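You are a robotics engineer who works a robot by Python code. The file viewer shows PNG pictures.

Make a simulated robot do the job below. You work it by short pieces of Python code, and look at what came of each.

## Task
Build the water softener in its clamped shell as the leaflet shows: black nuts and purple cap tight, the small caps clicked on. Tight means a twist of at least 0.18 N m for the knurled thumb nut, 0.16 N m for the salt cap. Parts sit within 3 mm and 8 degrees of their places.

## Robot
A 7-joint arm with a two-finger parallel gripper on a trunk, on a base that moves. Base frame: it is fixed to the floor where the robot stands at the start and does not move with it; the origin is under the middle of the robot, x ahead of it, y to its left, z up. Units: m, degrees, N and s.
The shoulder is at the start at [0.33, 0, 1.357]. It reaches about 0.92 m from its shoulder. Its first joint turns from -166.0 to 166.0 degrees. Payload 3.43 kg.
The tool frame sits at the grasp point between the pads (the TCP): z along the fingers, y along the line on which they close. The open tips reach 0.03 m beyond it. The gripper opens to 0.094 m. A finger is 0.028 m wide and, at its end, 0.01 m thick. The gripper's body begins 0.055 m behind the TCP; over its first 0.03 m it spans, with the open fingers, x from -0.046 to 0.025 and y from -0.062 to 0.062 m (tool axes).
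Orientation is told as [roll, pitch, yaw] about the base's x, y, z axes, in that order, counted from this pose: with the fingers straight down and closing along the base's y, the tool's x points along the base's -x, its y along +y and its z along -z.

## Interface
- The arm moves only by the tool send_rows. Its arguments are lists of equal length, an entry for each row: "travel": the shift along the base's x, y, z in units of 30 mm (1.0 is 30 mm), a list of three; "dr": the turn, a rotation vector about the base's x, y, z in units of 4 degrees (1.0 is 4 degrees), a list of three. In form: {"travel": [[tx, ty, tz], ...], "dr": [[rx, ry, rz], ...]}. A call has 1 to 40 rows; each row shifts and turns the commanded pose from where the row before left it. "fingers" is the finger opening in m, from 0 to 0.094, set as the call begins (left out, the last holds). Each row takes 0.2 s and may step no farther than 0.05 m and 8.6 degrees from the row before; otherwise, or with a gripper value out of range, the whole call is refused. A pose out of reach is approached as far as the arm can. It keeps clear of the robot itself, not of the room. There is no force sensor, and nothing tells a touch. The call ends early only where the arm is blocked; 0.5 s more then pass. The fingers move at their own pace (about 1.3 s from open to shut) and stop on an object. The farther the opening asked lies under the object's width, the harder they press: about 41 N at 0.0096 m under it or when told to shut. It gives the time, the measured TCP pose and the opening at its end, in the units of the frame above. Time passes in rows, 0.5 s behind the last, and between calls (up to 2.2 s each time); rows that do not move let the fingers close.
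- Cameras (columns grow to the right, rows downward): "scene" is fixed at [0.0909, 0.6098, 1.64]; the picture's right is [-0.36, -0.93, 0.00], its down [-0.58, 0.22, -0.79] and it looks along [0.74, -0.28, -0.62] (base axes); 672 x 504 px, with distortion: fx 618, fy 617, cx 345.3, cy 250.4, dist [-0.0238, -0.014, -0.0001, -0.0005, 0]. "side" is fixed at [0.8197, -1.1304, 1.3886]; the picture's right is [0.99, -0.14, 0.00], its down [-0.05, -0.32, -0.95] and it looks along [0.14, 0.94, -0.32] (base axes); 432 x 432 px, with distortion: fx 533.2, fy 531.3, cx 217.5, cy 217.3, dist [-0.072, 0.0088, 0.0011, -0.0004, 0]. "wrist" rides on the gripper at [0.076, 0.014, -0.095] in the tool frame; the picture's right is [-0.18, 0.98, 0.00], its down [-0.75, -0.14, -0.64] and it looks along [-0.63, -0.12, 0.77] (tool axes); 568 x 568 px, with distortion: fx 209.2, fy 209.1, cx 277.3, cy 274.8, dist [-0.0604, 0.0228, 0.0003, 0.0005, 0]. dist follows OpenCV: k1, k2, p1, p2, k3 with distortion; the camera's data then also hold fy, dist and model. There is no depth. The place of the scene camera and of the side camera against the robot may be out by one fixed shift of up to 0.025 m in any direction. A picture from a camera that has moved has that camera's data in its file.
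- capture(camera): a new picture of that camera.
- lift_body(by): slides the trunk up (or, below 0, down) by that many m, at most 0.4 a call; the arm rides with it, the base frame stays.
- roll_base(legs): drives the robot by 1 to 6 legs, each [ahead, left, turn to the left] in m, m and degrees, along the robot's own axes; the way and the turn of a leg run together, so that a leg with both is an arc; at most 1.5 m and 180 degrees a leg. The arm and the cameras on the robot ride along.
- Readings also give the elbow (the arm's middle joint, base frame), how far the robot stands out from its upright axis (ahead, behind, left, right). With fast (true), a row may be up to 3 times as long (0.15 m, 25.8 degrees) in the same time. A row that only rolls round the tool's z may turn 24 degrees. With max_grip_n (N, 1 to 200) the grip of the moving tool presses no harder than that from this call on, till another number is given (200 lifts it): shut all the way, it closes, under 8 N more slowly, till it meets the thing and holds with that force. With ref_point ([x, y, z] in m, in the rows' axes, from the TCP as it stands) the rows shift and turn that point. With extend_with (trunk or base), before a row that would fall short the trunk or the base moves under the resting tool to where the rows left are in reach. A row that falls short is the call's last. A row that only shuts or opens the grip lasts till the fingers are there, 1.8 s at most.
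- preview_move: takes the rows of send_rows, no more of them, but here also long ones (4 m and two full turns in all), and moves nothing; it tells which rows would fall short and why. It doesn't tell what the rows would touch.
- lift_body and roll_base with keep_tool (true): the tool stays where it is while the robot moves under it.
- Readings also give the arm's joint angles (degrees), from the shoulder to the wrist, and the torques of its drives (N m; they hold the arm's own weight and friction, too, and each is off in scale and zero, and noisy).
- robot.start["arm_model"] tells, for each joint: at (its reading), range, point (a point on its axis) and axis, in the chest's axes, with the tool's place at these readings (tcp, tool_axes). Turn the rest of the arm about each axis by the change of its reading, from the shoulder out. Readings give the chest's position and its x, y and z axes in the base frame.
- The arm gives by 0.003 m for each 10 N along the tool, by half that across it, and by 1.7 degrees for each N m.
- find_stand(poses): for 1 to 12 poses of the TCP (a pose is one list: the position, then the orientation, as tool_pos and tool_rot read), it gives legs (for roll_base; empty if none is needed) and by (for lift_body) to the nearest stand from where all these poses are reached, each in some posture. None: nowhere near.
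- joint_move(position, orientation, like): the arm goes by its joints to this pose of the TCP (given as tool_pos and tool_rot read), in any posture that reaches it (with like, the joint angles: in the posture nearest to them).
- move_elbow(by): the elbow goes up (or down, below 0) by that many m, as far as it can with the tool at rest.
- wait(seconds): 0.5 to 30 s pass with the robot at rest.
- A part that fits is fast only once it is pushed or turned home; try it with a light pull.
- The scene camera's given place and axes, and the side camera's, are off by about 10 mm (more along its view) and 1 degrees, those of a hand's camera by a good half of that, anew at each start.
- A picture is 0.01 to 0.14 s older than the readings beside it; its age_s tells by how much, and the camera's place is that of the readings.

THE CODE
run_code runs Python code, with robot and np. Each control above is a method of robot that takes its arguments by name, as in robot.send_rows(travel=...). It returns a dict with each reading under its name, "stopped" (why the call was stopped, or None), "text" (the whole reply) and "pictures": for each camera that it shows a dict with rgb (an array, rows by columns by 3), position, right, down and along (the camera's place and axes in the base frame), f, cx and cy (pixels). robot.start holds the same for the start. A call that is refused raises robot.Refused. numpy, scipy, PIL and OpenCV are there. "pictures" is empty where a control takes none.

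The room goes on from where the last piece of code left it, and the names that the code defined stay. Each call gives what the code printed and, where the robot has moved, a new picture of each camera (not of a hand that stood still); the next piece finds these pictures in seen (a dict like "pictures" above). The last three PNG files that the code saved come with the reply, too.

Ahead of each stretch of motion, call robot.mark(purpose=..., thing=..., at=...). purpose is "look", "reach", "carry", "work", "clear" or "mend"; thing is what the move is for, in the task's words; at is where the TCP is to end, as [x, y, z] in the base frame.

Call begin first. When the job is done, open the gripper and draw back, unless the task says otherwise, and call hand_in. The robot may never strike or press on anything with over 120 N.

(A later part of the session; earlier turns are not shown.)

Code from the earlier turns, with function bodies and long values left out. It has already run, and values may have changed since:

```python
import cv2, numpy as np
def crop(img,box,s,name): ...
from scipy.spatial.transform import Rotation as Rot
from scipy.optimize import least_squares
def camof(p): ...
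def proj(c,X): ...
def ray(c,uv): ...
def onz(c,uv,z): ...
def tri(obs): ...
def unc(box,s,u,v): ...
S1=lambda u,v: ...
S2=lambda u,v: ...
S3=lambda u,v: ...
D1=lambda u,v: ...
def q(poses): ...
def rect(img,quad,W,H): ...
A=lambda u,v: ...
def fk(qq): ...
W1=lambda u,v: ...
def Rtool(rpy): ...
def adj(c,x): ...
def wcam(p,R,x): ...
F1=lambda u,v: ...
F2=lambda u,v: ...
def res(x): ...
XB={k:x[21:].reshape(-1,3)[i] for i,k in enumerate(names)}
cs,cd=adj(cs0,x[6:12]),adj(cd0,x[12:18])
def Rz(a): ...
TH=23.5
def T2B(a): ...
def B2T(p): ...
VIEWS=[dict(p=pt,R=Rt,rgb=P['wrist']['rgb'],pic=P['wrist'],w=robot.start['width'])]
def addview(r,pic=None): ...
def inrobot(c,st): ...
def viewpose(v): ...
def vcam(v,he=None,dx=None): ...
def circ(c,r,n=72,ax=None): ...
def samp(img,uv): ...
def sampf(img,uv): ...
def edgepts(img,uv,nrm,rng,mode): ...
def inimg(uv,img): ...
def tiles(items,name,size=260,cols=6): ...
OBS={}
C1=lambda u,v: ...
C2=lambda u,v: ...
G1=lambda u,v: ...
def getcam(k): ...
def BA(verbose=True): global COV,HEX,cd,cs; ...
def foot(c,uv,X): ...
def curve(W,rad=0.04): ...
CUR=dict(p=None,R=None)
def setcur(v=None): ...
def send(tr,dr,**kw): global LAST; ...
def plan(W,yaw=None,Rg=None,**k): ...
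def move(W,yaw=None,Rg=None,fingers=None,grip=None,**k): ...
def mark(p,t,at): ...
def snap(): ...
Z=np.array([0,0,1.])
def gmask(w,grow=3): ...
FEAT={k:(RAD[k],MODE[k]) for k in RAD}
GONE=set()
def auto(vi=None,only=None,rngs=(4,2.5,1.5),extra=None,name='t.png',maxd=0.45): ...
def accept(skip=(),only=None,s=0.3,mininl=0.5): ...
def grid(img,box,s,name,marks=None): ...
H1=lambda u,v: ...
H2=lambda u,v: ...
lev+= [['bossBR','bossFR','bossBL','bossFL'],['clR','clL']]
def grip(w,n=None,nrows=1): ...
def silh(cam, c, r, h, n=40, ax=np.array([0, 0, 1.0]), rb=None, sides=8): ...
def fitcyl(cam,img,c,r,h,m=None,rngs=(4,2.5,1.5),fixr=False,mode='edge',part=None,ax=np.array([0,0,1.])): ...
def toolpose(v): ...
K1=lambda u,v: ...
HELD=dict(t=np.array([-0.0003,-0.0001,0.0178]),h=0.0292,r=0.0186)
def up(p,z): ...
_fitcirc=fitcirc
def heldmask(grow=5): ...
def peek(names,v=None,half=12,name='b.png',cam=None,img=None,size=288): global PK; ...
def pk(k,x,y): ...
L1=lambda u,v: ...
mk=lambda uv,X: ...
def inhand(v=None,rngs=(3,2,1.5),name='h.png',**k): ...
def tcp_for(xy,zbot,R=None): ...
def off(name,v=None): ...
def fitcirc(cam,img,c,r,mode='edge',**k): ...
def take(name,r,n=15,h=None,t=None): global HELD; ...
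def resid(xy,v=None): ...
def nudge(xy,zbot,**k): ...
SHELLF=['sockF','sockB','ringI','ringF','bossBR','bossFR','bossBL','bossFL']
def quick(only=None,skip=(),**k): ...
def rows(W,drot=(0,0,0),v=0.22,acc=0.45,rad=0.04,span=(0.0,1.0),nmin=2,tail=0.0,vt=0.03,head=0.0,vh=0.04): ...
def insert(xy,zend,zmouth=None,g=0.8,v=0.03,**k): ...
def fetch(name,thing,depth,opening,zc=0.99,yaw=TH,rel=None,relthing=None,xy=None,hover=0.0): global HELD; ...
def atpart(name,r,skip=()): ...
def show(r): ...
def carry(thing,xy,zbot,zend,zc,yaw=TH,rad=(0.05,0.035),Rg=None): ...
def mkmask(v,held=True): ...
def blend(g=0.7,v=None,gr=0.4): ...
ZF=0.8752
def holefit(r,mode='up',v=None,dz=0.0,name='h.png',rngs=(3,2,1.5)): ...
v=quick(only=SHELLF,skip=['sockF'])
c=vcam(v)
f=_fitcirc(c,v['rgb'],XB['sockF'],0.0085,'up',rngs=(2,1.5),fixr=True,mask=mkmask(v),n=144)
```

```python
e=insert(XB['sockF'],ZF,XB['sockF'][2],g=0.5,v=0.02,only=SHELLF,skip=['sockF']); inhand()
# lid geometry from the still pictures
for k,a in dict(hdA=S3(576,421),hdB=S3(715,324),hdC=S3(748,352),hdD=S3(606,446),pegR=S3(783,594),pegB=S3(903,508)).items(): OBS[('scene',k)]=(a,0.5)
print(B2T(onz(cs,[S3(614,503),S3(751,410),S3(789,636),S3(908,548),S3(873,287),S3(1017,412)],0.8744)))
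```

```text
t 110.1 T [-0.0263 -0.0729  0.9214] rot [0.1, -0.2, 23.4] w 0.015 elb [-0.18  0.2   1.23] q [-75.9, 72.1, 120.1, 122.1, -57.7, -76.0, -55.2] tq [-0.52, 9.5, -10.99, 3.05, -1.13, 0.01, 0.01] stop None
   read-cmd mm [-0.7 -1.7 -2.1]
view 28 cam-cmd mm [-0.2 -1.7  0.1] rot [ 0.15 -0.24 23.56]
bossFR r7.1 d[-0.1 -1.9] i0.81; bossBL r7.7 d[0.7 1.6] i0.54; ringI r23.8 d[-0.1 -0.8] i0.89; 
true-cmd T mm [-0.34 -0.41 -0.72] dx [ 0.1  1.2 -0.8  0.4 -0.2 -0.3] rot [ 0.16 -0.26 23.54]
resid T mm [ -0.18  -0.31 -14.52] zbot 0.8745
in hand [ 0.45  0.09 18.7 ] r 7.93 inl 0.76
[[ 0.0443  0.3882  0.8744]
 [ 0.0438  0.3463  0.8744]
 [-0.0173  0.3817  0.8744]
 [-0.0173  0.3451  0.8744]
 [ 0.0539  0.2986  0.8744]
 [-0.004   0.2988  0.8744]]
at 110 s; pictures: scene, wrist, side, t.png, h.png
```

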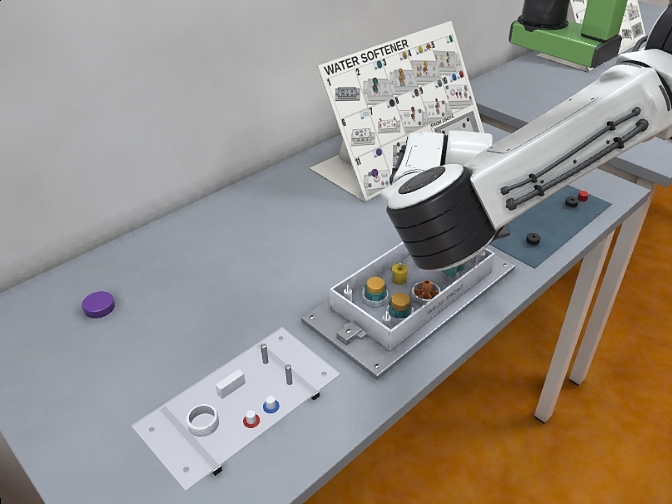

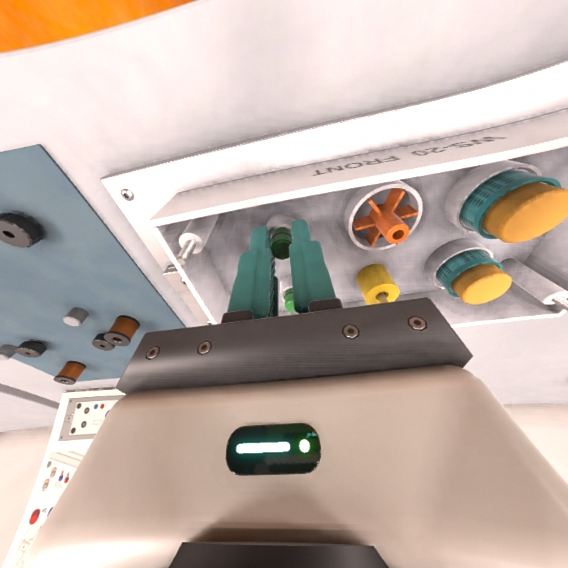

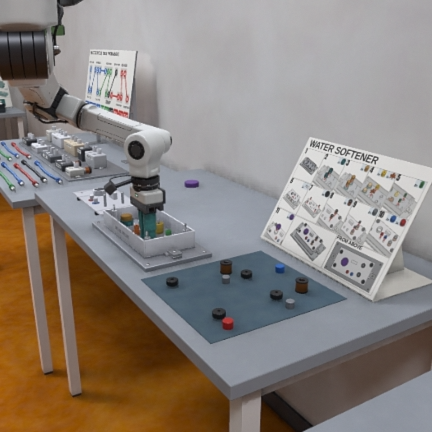

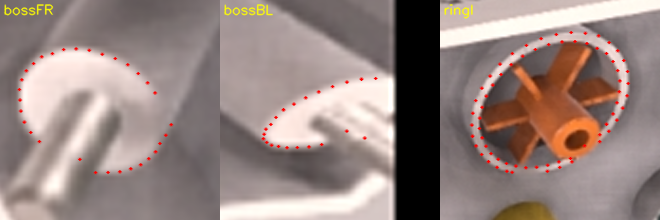

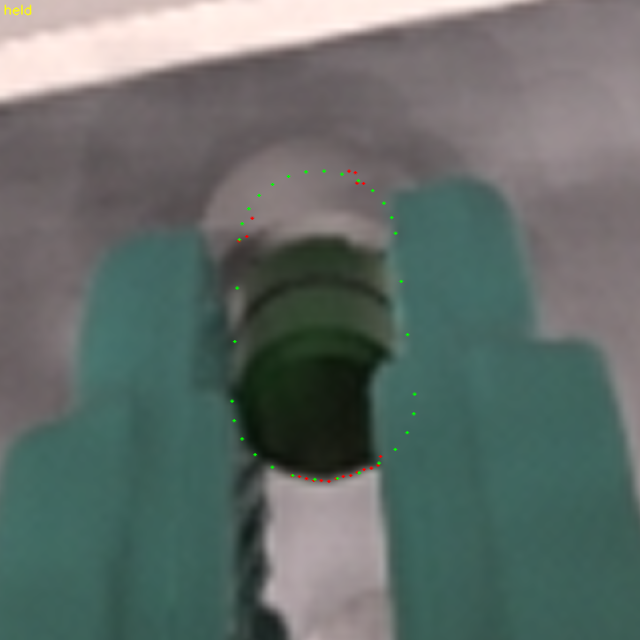

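```python
for k in ['hdA','hdB','hdC','hdD','pegR','pegB']: pass
Xd=foot(cs,S3(606,446),onz(cs,S3(614,503),0.8744)[0]); print('handle top',B2T(Xd))
zh=Xd[2]; Hc=onz(cs,[S3(576,421),S3(715,324),S3(748,352),S3(606,446)],zh); print(B2T(Hc))
for k,X in zip(['hdA','hdB','hdC','hdD'],Hc): XB[k]=X
for k,u,b in [('pegR',S3(783,594),S3(789,636)),('pegB',S3(903,508),S3(908,548))]: XB[k]=foot(cs,u,onz(cs,b,0.8744)[0]); print(k,B2T(XB[k]))
XB['handle']=Hc.mean(0); lev+=[['hdA','hdB','hdC','hdD'],['pegR','pegB']]
blend(0.3); FEAT.pop('sockF')
v=fetch('handle','lid',0.018,0.056,rel=0.026,relthing='green plunger',hover=0.04,zc=0.995)
for k in ['hFR','hBR','hFL','hBL']: FEAT[k]=(0.004,'up')
FEAT['pegR']=FEAT['pegB']=(0.0068,'edge'); FEAT['neck']=(0.0197,'band')
auto(only=['hFR','hBR','hFL','hBL','pegR','pegB','neck','bossFL','bossBL','purple'],rngs=(6,3,1.5))
grid(v['rgb'],(60,0,520,330),3.2,'a.png',{k:proj(vcam(v),XB[k])[0] for k in ['hdA','hdB','hdC','hdD','post1','post2','lidFR','lidBR','lidFL','lidBL']})
```

```text
handle top [0.0439 0.3875 0.8962]
[[0.0554 0.3882 0.8962]
 [0.0562 0.3452 0.8962]
 [0.0431 0.3448 0.8962]
 [0.0439 0.3875 0.8962]]
pegR [-0.0174  0.3815  0.8907]
pegB [-0.0173  0.3451  0.89  ]
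t 110.9 T [-0.0251 -0.0725  0.9234] rot [0.1, -0.2, 23.4] w 0.026 elb [-0.18  0.21  1.22] q [-75.9, 72.1, 120.1, 122.2, -57.8, -76.0, -55.2] tq [0.03, 9.99, -11.08, 3.77, -1.23, 0.02, -0.08] stop None
   read-cmd mm [ 0.3 -0.7  0.1]
t 115.6 T [0.0512 0.3668 0.9487] rot [0.0, -0.1, 23.3] w 0.056 elb [-0.23  0.23  1.27] q [-85.2, 77.2, 106.1, 52.1, -89.5, -69.5, 31.2] tq [1.04, 16.71, -12.17, -0.31, -0.97, 0.01, 0.02] stop None
   read-cmd mm [1.2 1.  0.5]
view 29 cam-cmd mm [ 1.3  0.2 -1.2] rot [ 0.02 -0.02 23.44]
neck r19.5 d[ 0.2 -1.2] i0.73; hFR r3.9 d[0.7 1.3] i1.00; hBR r3.9 d[-0.4  1.3] i1.00; hFL r4.0 d[ 0.  -1.2] i1.00; hBL r3.9 d[-0.8 -1.2] i1.00; pegR r7.0 d[-0.2  0.4] i1.00; pegB r7.8 d[-1.2  0.4] i0.61;
at 116 s; pictures: scene, wrist, side, t.png, a.png
```

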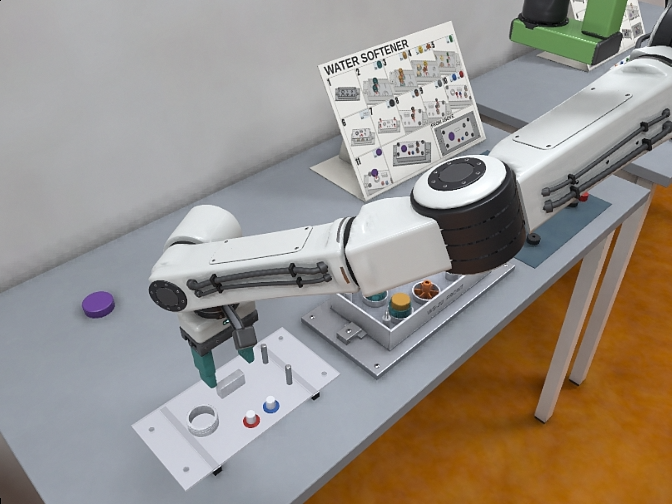

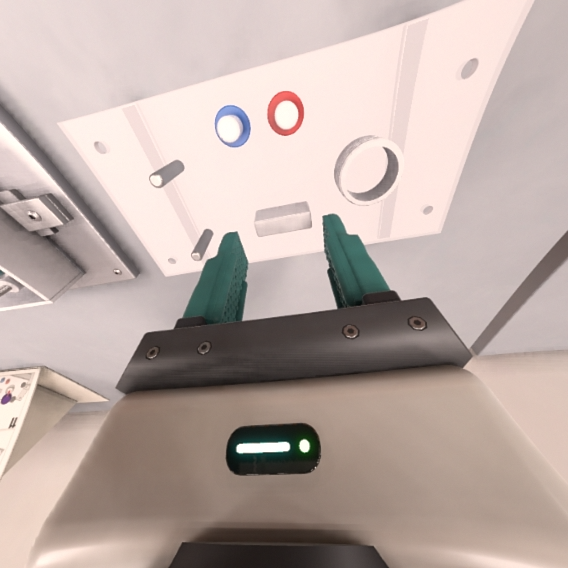

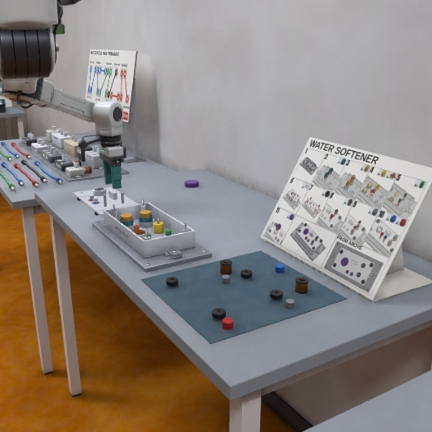

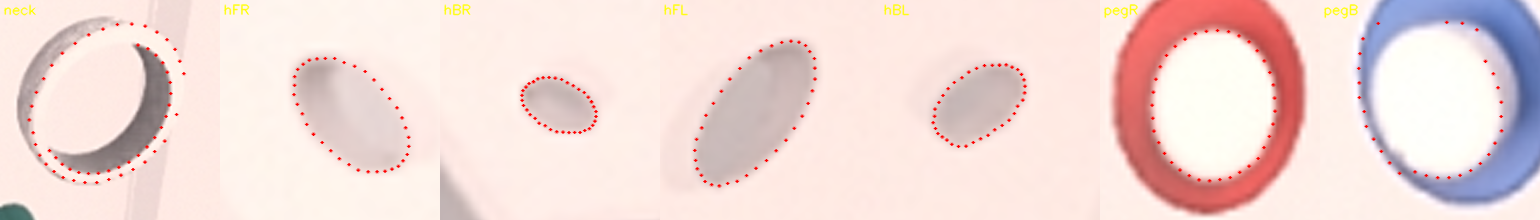

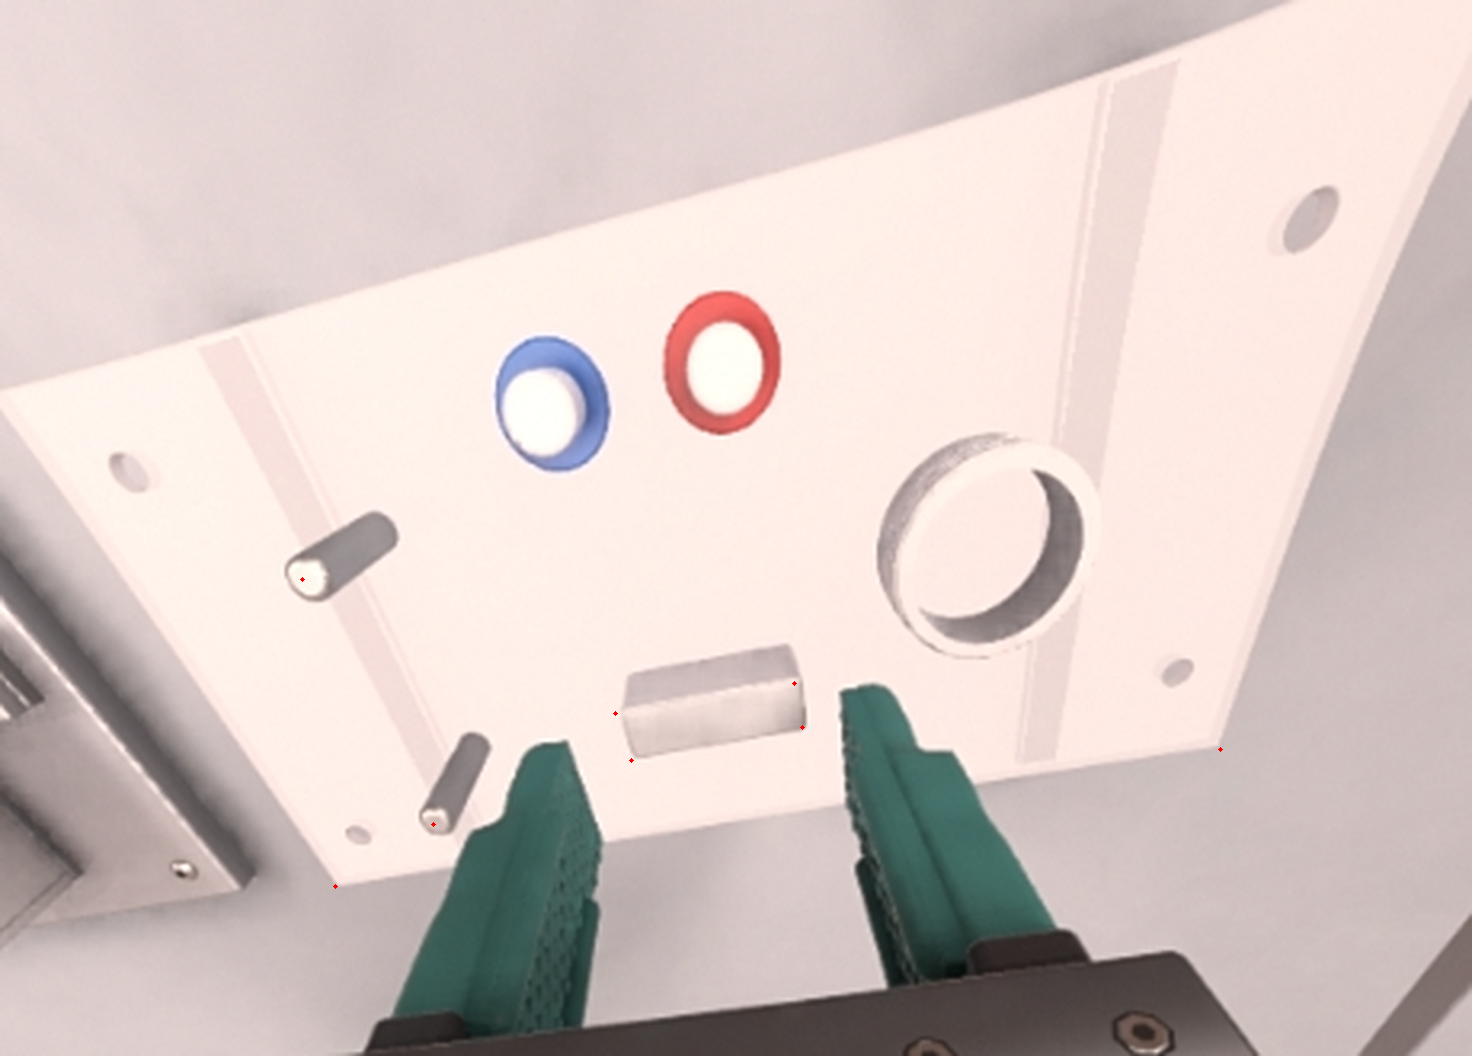

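```python
accept(only=['hFR','hBR','hFL','hBL'],s=0.25); vi=len(VIEWS)-1
M1=lambda u,v:unc((60,0),3.2,u,v)
for k,a in dict(post2=M1(308,577),post1=M1(435,820),hdA=M1(806,727),hdB=M1(636,757),hdC=M1(621,712),hdD=M1(799,678),lidBR=M1(337,885),lidBL=M1(1220,747),scBL=M1(184,870)).items(): OBS[(vi,k)]=(a,0.5)
XB['dR']=up(XB['pegR'],0.8744); XB['dB']=up(XB['pegB'],0.8744)
OBS[('scene','dR')]=(S3(789,636),0.4); OBS[('scene','dB')]=(S3(908,548),0.4)
FEAT['dR']=FEAT['dB']=(0.012,'up'); FEAT['neck']=(0.0178,'up')
BA(0)
auto(only=['dR','dB','pegR','pegB','neck'],rngs=(2.5,1.5,1.2)); accept(s=0.25,mininl=0.4)
for g in lev:
    if 'hFL' in g: g+=['dR','dB']
BA(1)
LN=['hFR','hBR','hFL','hBL','dR','dB','pegR','pegB','neck','post1','post2','hdA','hdB','hdC','hdD','lidFR','lidBR','lidFL','lidBL']
for k in LN: print(k,B2T(XB[k]))
for k in ['FR','BR','FL','BL']: print(k,B2T(XB['boss'+k]),B2T(XB['st'+k]))
```

```text
neck r17.8 d[ 0.8 -0.8] i0.64; pegR r7.1 d[-0.5  0.4] i1.00; pegB r7.0 d[-0.3  0.3] i0.96; dR r12.0 d[-0.3  0.1] i1.00; dB r12.1 d[-0.5  0.4] i1.00; 
HE [-1.1615 -3.9654 -0.2103 -0.3837 -8.5581  8.3989] sd [0.4169 0.2956 0.6239 0.9298 1.4444 0.9022]
scene 67 med 0.19 [] 
side 48 med 0.29 [] 
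26 2 med 0.03 [] [ 0.3 -0.1 -0.  -0.2 -0.2  0.3]
27 3 med 0.04 [] [-0.4 -1.1 -0.7 -1.7  0.1 -0.1]
28 2 med 0.08 [] [ 0.   1.2 -0.8  0.4 -0.2 -0.4]
29 18 med 0.07 [] [-0.2 -0.3  1.1 -0.4  0.4 -0.4]
hFR [-0.0265  0.248   0.8743]
hBR [0.0771 0.2473 0.8742]
hFL [-0.0173  0.4917  0.8742]
hBL [0.0706 0.4913 0.8742]
dR [-0.0177  0.3818  0.8743]
dB [-0.0179  0.3454  0.8743]
pegR [-0.0178  0.3818  0.8909]
pegB [-0.018   0.3457  0.8909]
neck [0.0265 0.4336 0.892 ]
post1 [0.0542 0.2972 0.9118]
post2 [-0.0036  0.298   0.9119]
hdA [0.0547 0.3887 0.8979]
hdB [0.0547 0.3464 0.8979]
hdC [0.0422 0.346  0.8979]
hdD [0.0421 0.3883 0.8979]
lidFR [-0.0444  0.2298  0.8742]
lidBR [0.0946 0.2295 0.8744]
lidFL [-0.0439  0.5101  0.8743]
lidBL [0.0969 0.5095 0.8743]
FR [-0.048  -0.1216  0.9157] [-0.0484 -0.1214  0.9317]
BR [ 0.0554 -0.122   0.9158] [ 0.0553 -0.1224  0.9317]
FL [-0.039   0.1221  0.9156] [-0.0389  0.1225  0.9317]
BL [0.0486 0.1217 0.9158] [0.049  0.122  0.9316]
at 116 s; pictures: t.png
```

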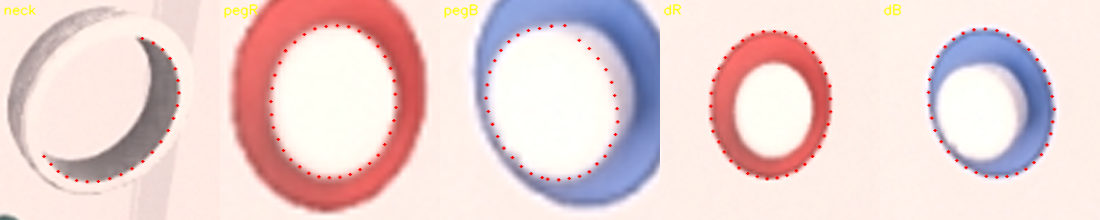

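```python
blend(0.5)
XB['handle']=np.mean([XB[k] for k in ['hdA','hdB','hdC','hdD']],0)
g=up(XB['handle'],0.9078)
mark('reach','lid',g)
move([g+Z*0.025,g],yaw=23.2,v=0.08,acc=0.25,rad=0.01,tail=0.004)
LIDF=['hFR','hBR','hFL','hBL','dR','dB','pegR','pegB','neck']
v=snap(); auto(only=LIDF); accept(s=0.25,mininl=0.6); BA(0)
p,R=toolpose(v); print('handle in tool',np.round(R.T@(XB['handle']-p)*1000,2))
if abs((R.T@(XB['handle']-p))[1])<0.003: grip(0.0,200)
```

```text
t 117.4 T [0.0488 0.3668 0.9077] rot [0.1, -0.1, 22.8] w 0.056 elb [-0.22  0.22  1.25] q [-83.3, 74.4, 108.5, 47.1, -90.7, -65.9, 34.3] tq [-1.02, 18.02, -11.17, 0.24, -1.14, -0.11, -0.13] stop None
   read-cmd mm [ 0.5 -0.4 -0.1]
view 30 cam-cmd mm [ 0.6  0.4 -0.4] rot [ 0.07 -0.11 22.99]
neck r17.9 d[0.5 0.6] i0.68; hFR r3.9 d[0.8 1.3] i1.00; hBR r3.9 d[0.5 1.2] i1.00; hFL r4.0 d[0.6 0.3] i0.99; hBL r3.9 d[0.4 0.5] i1.00; pegR r7.0 d[0.6 0.6] i1.00; pegB r6.9 d[0.6 0.9] i0.76; dR r12.0 d[0.7 0.6] i1.00; dB r12.1 d[0.7 0.7] i0.86; 
handle in tool [0.23 0.36 9.85]
t 118.8 T [0.0482 0.3667 0.9075] rot [0.0, -0.1, 22.9] w 0.0432 elb [-0.22  0.22  1.24] q [-83.4, 74.3, 108.4, 47.2, -90.6, -65.9, 34.2] tq [0.63, 17.8, -11.83, -0.59, -1.25, -0.09, 0.01] stop None
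   read-cmd mm [ 0.  -0.7 -0.3]
at 119 s; pictures: scene, wrist, side, t.png
```

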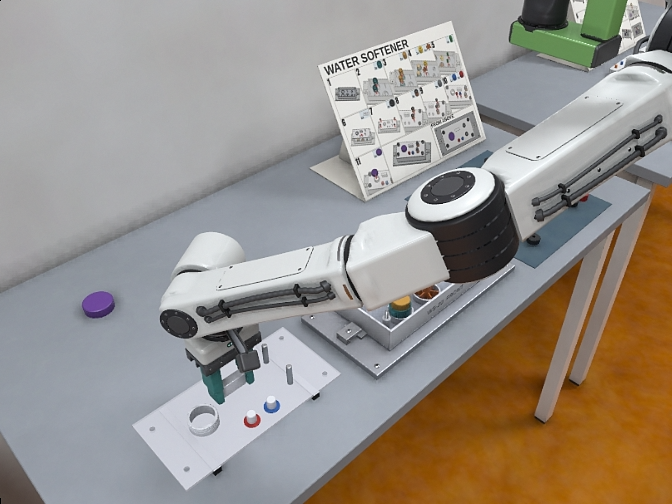

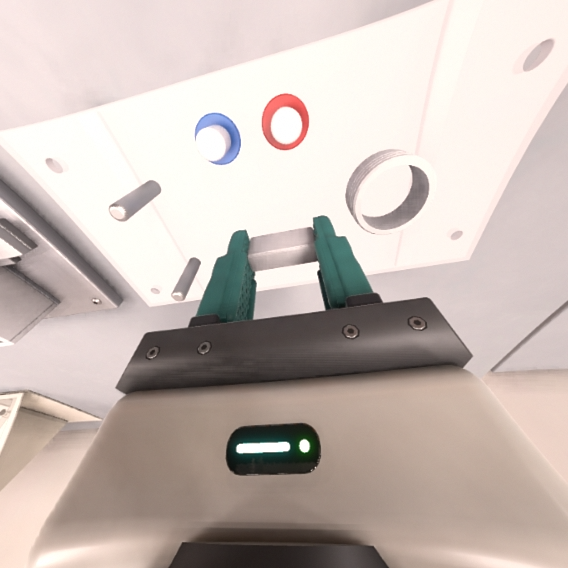

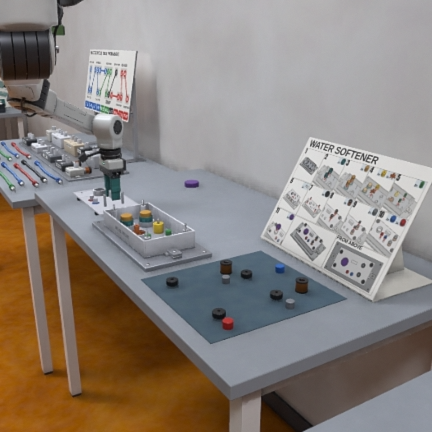

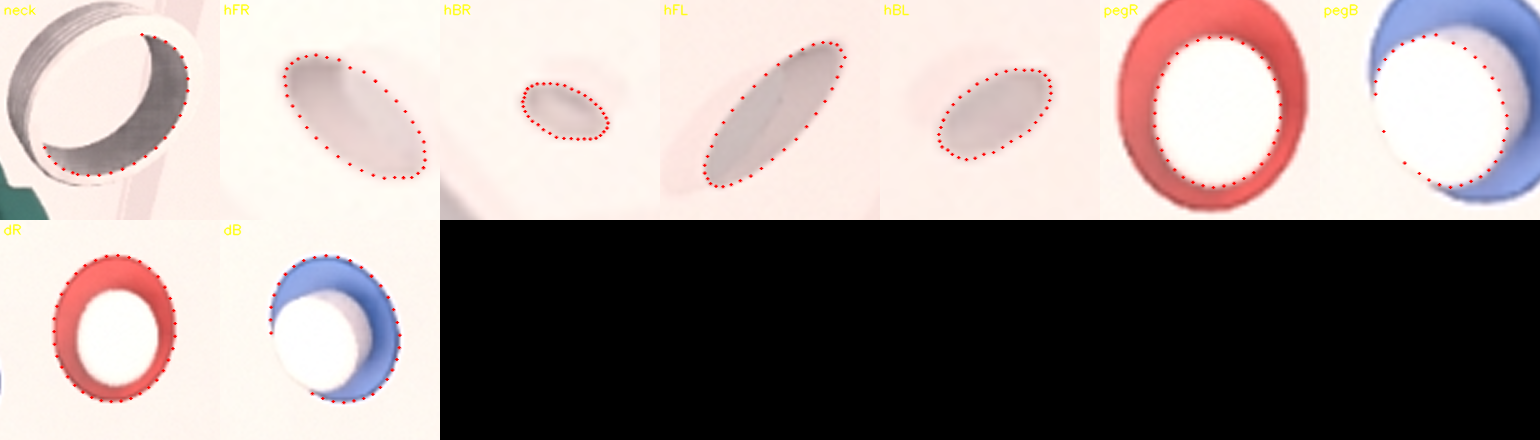

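```python
LM={k:XB[k].copy() for k in LN+['handle']}
LC=np.mean([LM[k] for k in ['hFR','hBR','hFL','hBL']],0)
LM={k:X-LC for k,X in LM.items()}
p,R=toolpose(VIEWS[-1]); LID=dict(t=R.T@(LC-p),R=R.T.copy())   # lid frame in the tool frame
GONE|=set(LN)
def lidfit(v,Lw,names=('hFR','hBR','hFL','hBL','dR','dB','pegR','neck'),rngs=(4,2.5,1.5),name='l.png',cam=None,prior=None,held=False):
    c=cam or vcam(v); Lp,LR=Lw; ob=[]; it=[]
    # work in the lid's frame so that circles are level
    cl=dict(C=LR.T@(c['C']-Lp),R=c['R']@LR,K=c['K'],d=c['d']); mk=mkmask(v,held)
    for k in names:
        rr,md=FEAT[k]; uv=proj(cl,circ(LM[k],rr))
        if (inimg(uv,v['rgb'])&mk(uv,None)).mean()<0.6 or (LM[k]-cl['C'])@cl['R'][2]<0: continue
        pr=np.ptp(uv,axis=0).min()/2
        f=_fitcirc(cl,v['rgb'],LM[k],rr,md,rngs=[min(g,max(1.5,pr*0.9)) for g in rngs],mask=mk)
        if f is None: continue
        it.append((k+' %.2f'%f['inl'],v['rgb'],f['uv'],max(12,np.ptp(uv,axis=0).max()*0.8),[f['e'][::2]]))
        if f['inl']>0.55 and abs(f['r']-rr)<0.0006: ob.append((k,f['uv']))
    if name and it: tiles(it,name,size=190,cols=8)
    X=np.array([LM[k] for k,_ in ob]); U=np.array([u for _,u in ob])
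    fn=lambda x:np.r_[(proj(cl,X@Rot.from_rotvec(x[3:]).as_matrix().T+x[:3])-U).ravel()/0.2,x/(prior if prior is not None else np.array([.01]*3+[.1]*3))]
    s=least_squares(fn,np.zeros(6),loss='soft_l1',x_scale=0.01); x=s.x
    print('lid from',[k for k,_ in ob],'rms px %.2f'%(np.sqrt(np.mean(s.fun[:-6]**2))*0.2),'shift',np.round(x[:3]@Rz(TH)*1000,2),'turn',np.round(np.degrees(x[3:])@Rz(TH),2))
    return Lp+LR@x[:3],LR@Rot.from_rotvec(x[3:]).as_matrix()
def lidworld(v=None):
    p,R=toolpose(v or VIEWS[-1]); return p+R@LID['t'],R@LID['R']
def lidhand(v=None,**k):
    v=v or VIEWS[-1]; Lp,LR=lidfit(v,lidworld(v),**k); p,R=toolpose(v); LID.update(t=R.T@(Lp-p),R=R.T@LR)
SC=np.mean([0.7*XB['boss'+k]+0.3*XB['st'+k] for k in ['FR','BR','FL','BL']],0); ZB=np.mean([XB['boss'+k][2] for k in ['FR','BR','FL','BL']]); ZS=np.mean([XB['st'+k][2] for k in ['FR','BR','FL','BL']])
A_=np.array([LM['h'+k][:2] for k in ['FR','BR','FL','BL']]); B_=np.array([(0.7*XB['boss'+k]+0.3*XB['st'+k]-SC)[:2] for k in ['FR','BR','FL','BL']])
LYAW=np.degrees(np.arctan2((A_[:,0]*B_[:,1]-A_[:,1]*B_[:,0]).sum(),(A_*B_).sum())); print(B2T(SC),ZB,ZS,LYAW)
blend(0.4)
mark('carry','lid',up(SC,ZB+0.004)+(CUR['p']-LC))
move([CUR['p']+Z*0.035],v=0.08,acc=0.25); v=snap(); lidhand()
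```

```text
[0.0043 0.0001 0.9205] 0.9156734664195182 0.9316475920718299 4.667107631400975e-06
t 120.0 T [0.0484 0.3663 0.9426] rot [0.0, -0.1, 22.9] w 0.0432 elb [-0.23  0.23  1.27] q [-85.4, 77.3, 107.1, 52.1, -90.3, -68.8, 31.9] tq [0.49, 17.72, -12.67, -0.34, -1.29, -0.1, -0.01] stop None
   read-cmd mm [ 0.3 -0.9 -0.2]
view 31 cam-cmd mm [-0.8  0.4  0.3] rot [-0.1  -0.01 23.07]
lid from ['hFR', 'hBR', 'hFL', 'hBL', 'dR', 'dB', 'pegR', 'neck'] rms px 0.04 shift [ 0.09 -0.52  0.19] turn [ 0.03 -0.01 -0.11]
at 120 s; pictures: scene, wrist, side, l.png
```

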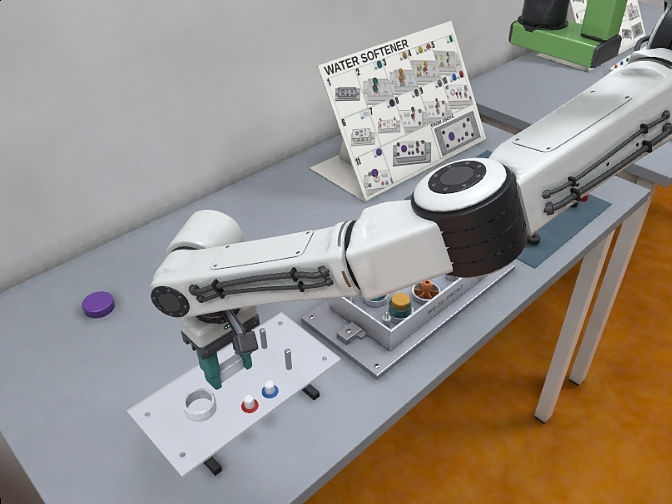

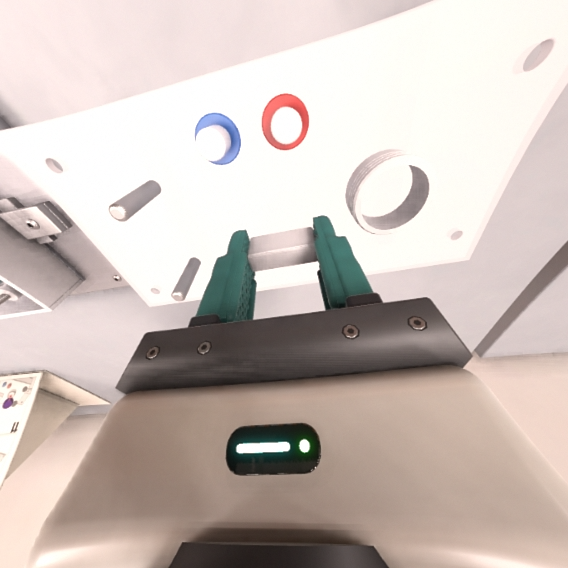

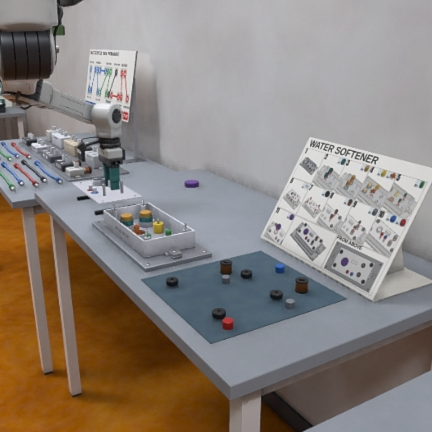

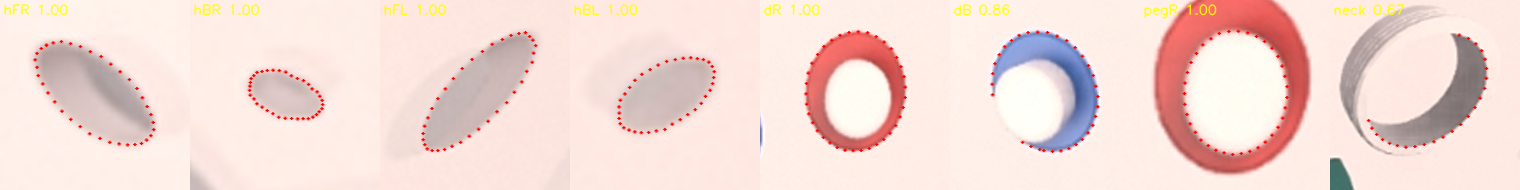

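```python
exp={'ambB':(XB['basB'],0.9137,0.0155),'ambF':(XB['basF'],0.9137,0.0155),'yel':(XB['pin'],ZF+0.027,0.014),'imp':(XB['iseat'],ZF+0.033,0.007),'gB':(XB['sockB'],ZF+0.0296,0.0076),'gF':(XB['sockF'],ZF+0.0296,0.0076)}
sd=np.mean([robot.capture(camera='side')['pictures']['side']['rgb'].astype(float) for i in range(4)],0)
tiles([('side',sd,proj(cd,up(SC,0.905))[0],48,[np.vstack([proj(cd,circ(up(a,z),r,12)) for a,z,r in exp.values()])])],'a.png',size=1100)
vv=VIEWS[27]; c=vcam(vv); v24=VIEWS[24]; c24=vcam(v24)
tiles([('27',vv['rgb'],np.array([400,240.]),135,[np.vstack([proj(c,circ(up(a,z),r,24)) for k,(a,z,r) in exp.items() if k!='gF'])])],'b.png',size=1000)
```

```text
at 120 s; pictures: a.png, b.png
```

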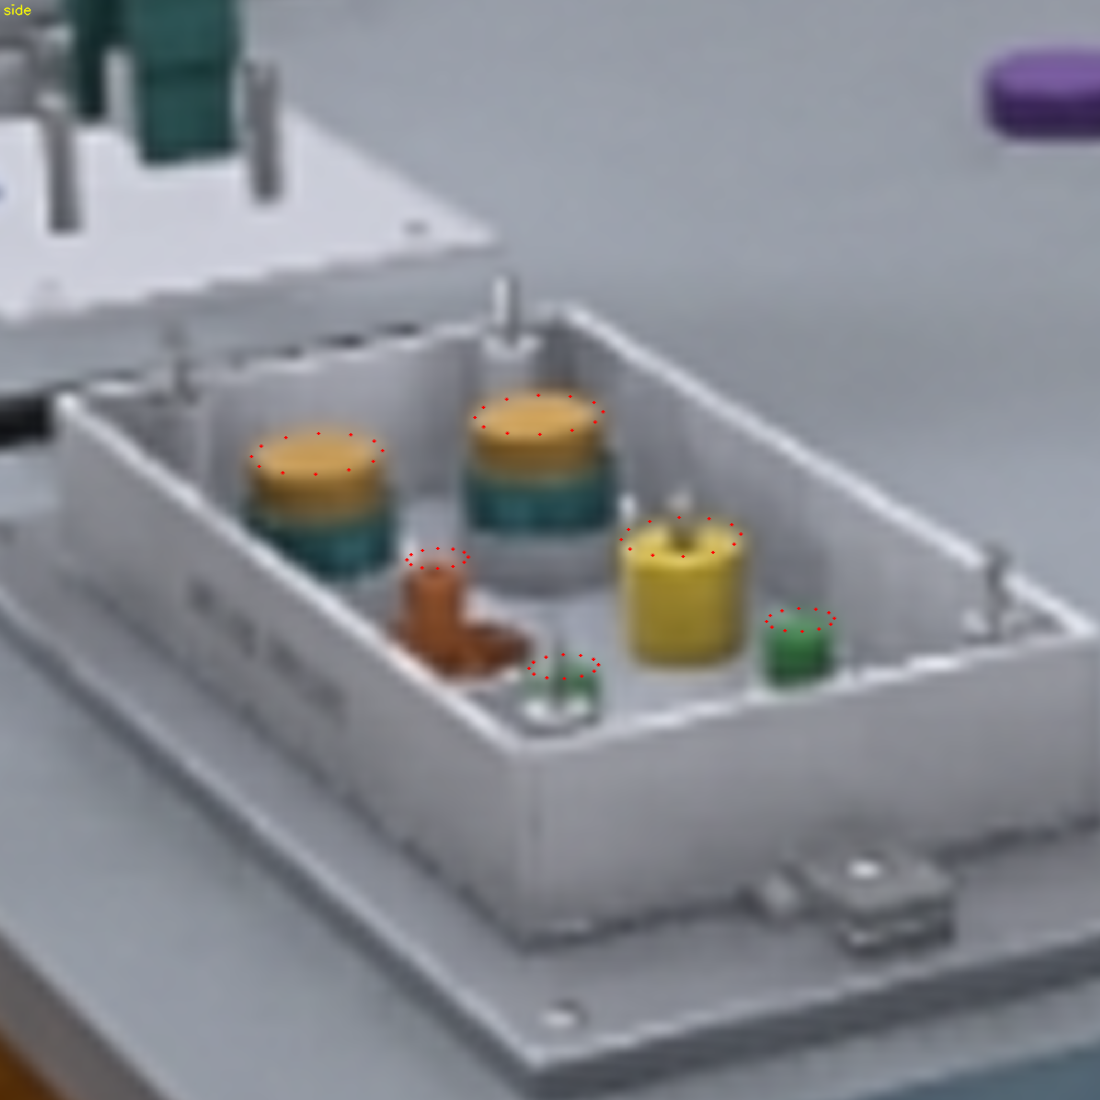

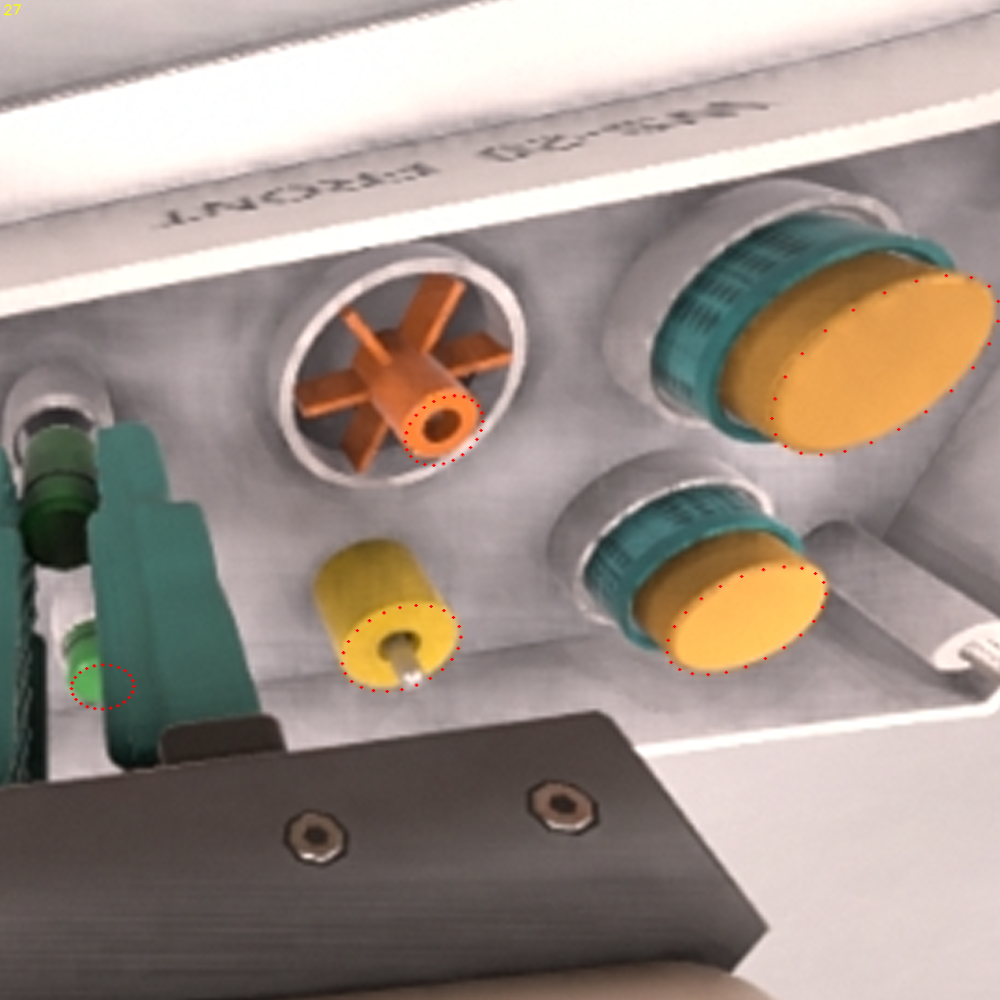

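```python
def lidtool(z,xy=None,Rw=np.eye(3)):
    R=Rw@LID['R'].T; return up(SC if xy is None else xy,z)-R@LID['t'],R
tg,Rg=lidtool(ZS+0.004+0.007)
zc=tg[2]+0.03
move([up(CUR['p'],zc),up(tg,zc),tg],Rg=Rg,v=0.2,acc=0.35,rad=[0.025,0.025],span=(0.1,0.7),tail=0.006)
v=snap(); lidhand()
Lp,LR=lidworld(); print('lid - shell',np.round((Lp-up(SC,ZS))@Rz(TH)*1000,2),np.degrees(Rot.from_matrix(LR).as_rotvec())@Rz(TH))
peek(['stFR','stBR','stFL','stBL','scFR'],half=25)
```

```text
t 124.0 T [ 0.0272 -0.0018  0.9759] rot [0.0, 0.0, 22.9] w 0.0432 elb [-0.2   0.23  1.27] q [-80.1, 77.8, 111.1, 115.1, -69.6, -76.7, -39.3] tq [0.26, 11.0, -13.82, 2.5, -1.25, -0.03, 0.02] stop None
   read-cmd mm [ 0.4  0.5 -0.2]
view 32 cam-cmd mm [ 0.  -0.1 -0.2] rot [-0.08  0.13 23.15]
lid from ['hFR', 'hBR', 'hFL', 'hBL', 'dR', 'dB', 'pegR', 'neck'] rms px 0.05 shift [ 0.01 -0.02 -0.07] turn [ 0.    0.02 -0.01]
lid - shell [-0.15 -0.24 10.82] [-0.0813  0.2069  0.0762]
at 124 s; pictures: scene, wrist, side, l.png, b.png
```

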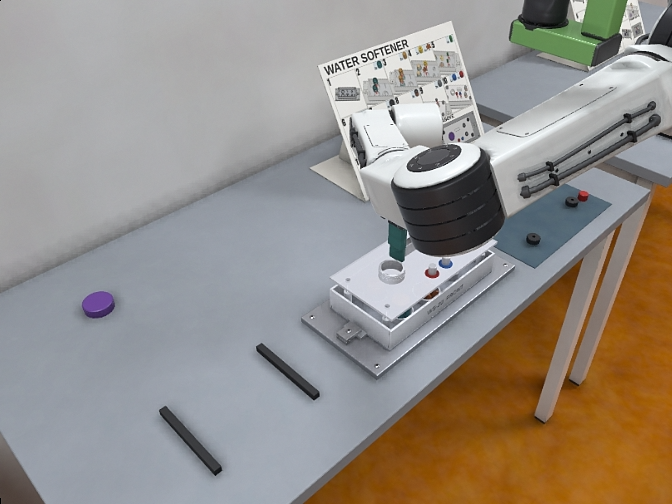

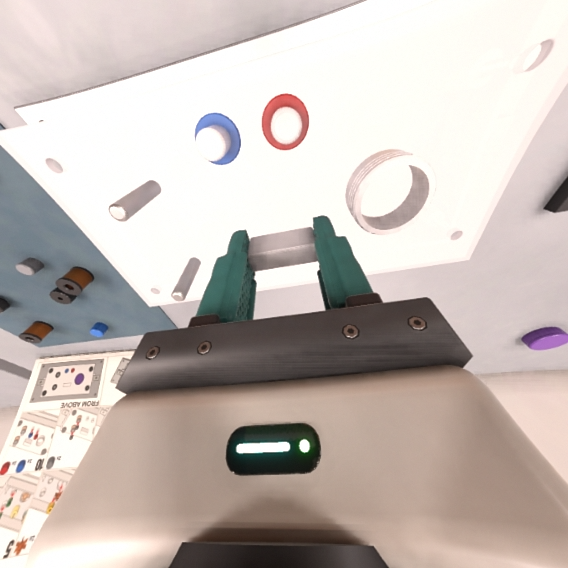

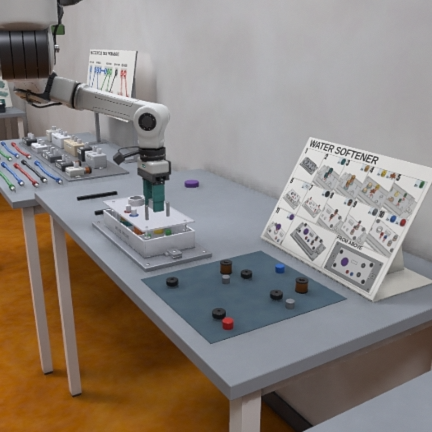

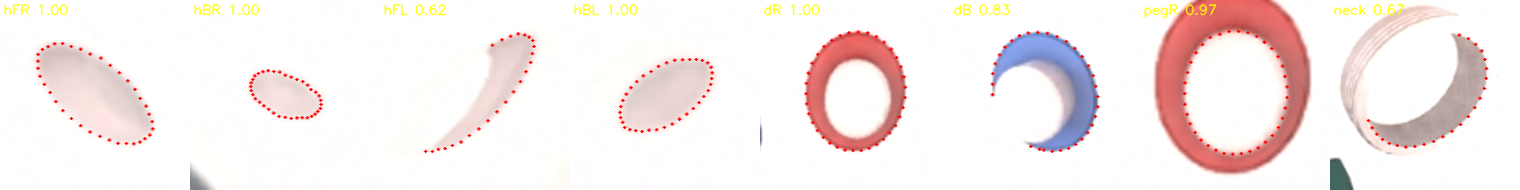

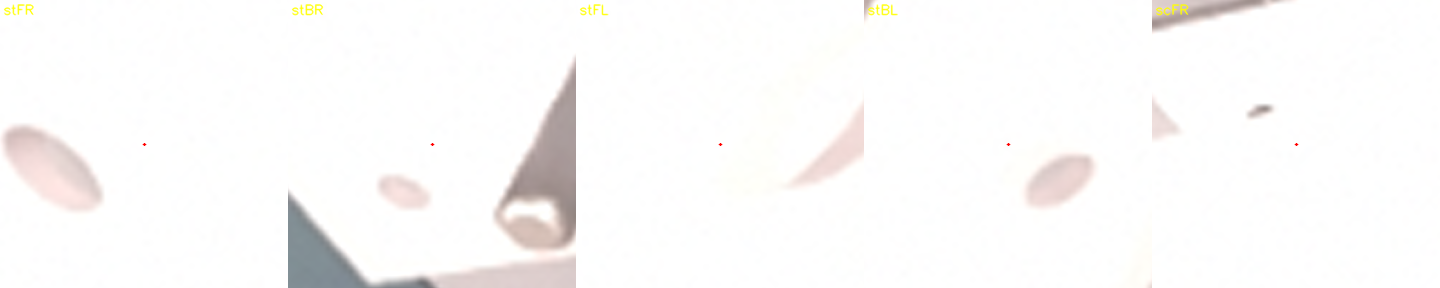

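```python
tg,Rg=lidtool(ZS-0.001)
move([tg],v=0.02,acc=0.06,tail=0.001); v=snap()
Lp,LR=lidworld()
for k in ['FR','BR','FL','BL']: XB['_'+k]=Lp+LR@LM['h'+k]
peek(['_FR','_BR','_FL','_BL'],half=22)
```

```text
t 125.5 T [ 0.0257 -0.0027  0.9635] rot [-0.1, 0.1, 22.9] w 0.0432 elb [-0.2   0.22  1.26] q [-80.1, 76.7, 112.1, 114.1, -68.4, -76.0, -39.0] tq [0.81, 10.92, -13.04, 2.83, -1.29, 0.03, -0.04] stop None
   read-cmd mm [-0.6 -0.9 -0.7]
view 33 cam-cmd mm [-0.6 -0.1 -0.8] rot [-0.09  0.11 23.21]
at 125 s; pictures: scene, wrist, side, b.png
```

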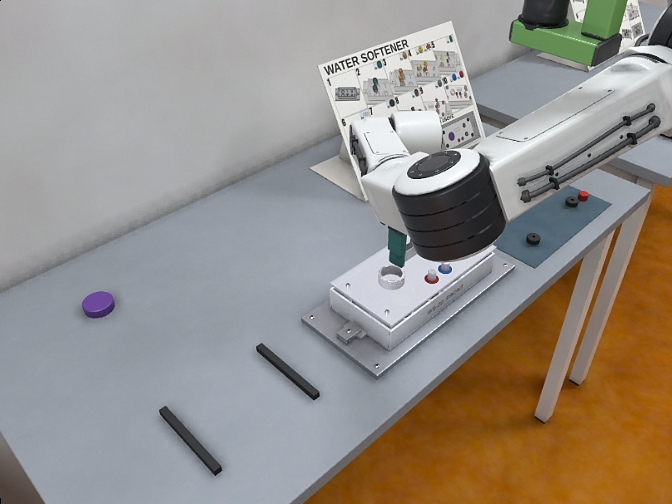

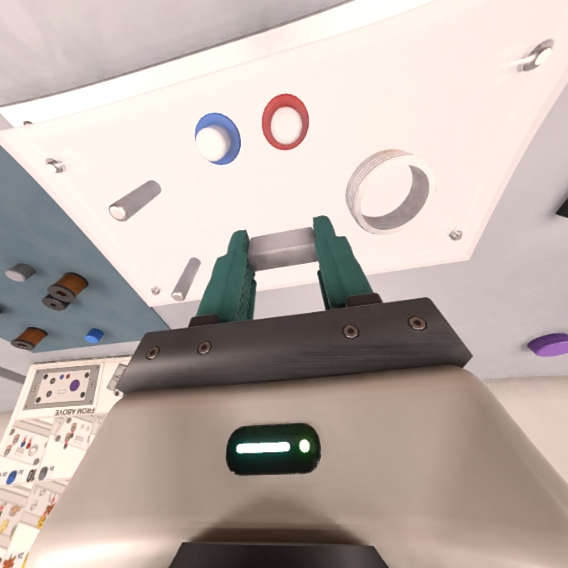

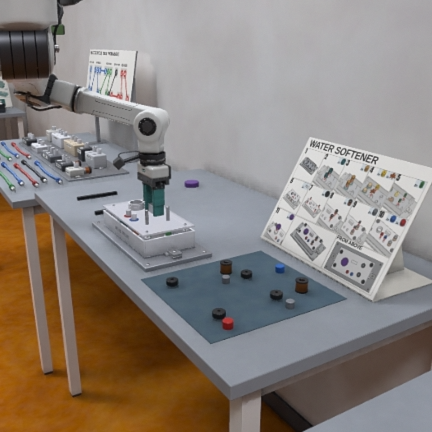

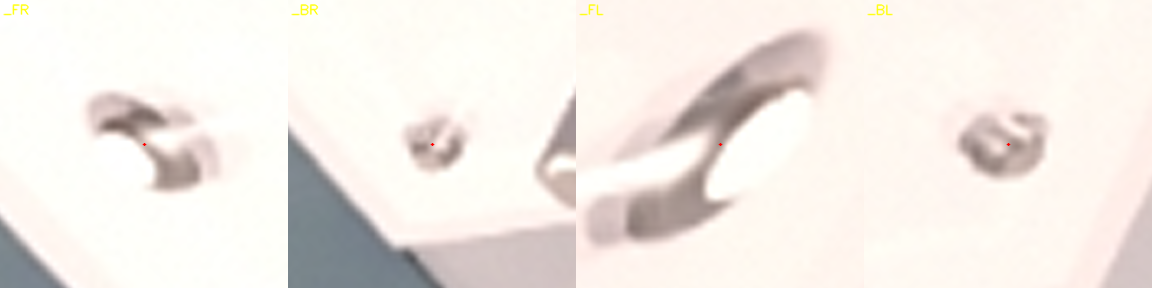

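```python
blend(0.5)
tg,Rg=lidtool(ZB+0.0037)
move([tg],v=0.025,acc=0.08,tail=0.001); v=snap(); lidhand()
Lp,LR=lidworld(); print('lid',B2T(Lp))
for k in ['FR','BR','FL','BL']: XB['_'+k]=Lp+LR@LM['h'+k]
peek(['stFR','stBR','stFL','stBL'],half=22)
```

```text
t 126.6 T [ 0.0256 -0.0013  0.9551] rot [-0.1, 0.0, 22.9] w 0.0432 elb [-0.2   0.22  1.25] q [-80.2, 76.0, 113.0, 113.4, -67.4, -75.4, -38.6] tq [0.03, 11.28, -13.46, 2.77, -1.28, -0.13, -0.07] stop None
   read-cmd mm [-1.2  0.3  2.2]
view 34 cam-cmd mm [-1.3 -0.   1.5] rot [-0.06  0.09 23.12]
lid from ['hBR', 'dR', 'dB', 'pegR', 'neck'] rms px 0.02 shift [-0.   -0.    0.15] turn [ 0.05 -0.07 -0.02]
lid [0.003  0.0005 0.9211]
at 127 s; pictures: scene, wrist, side, l.png, b.png
```

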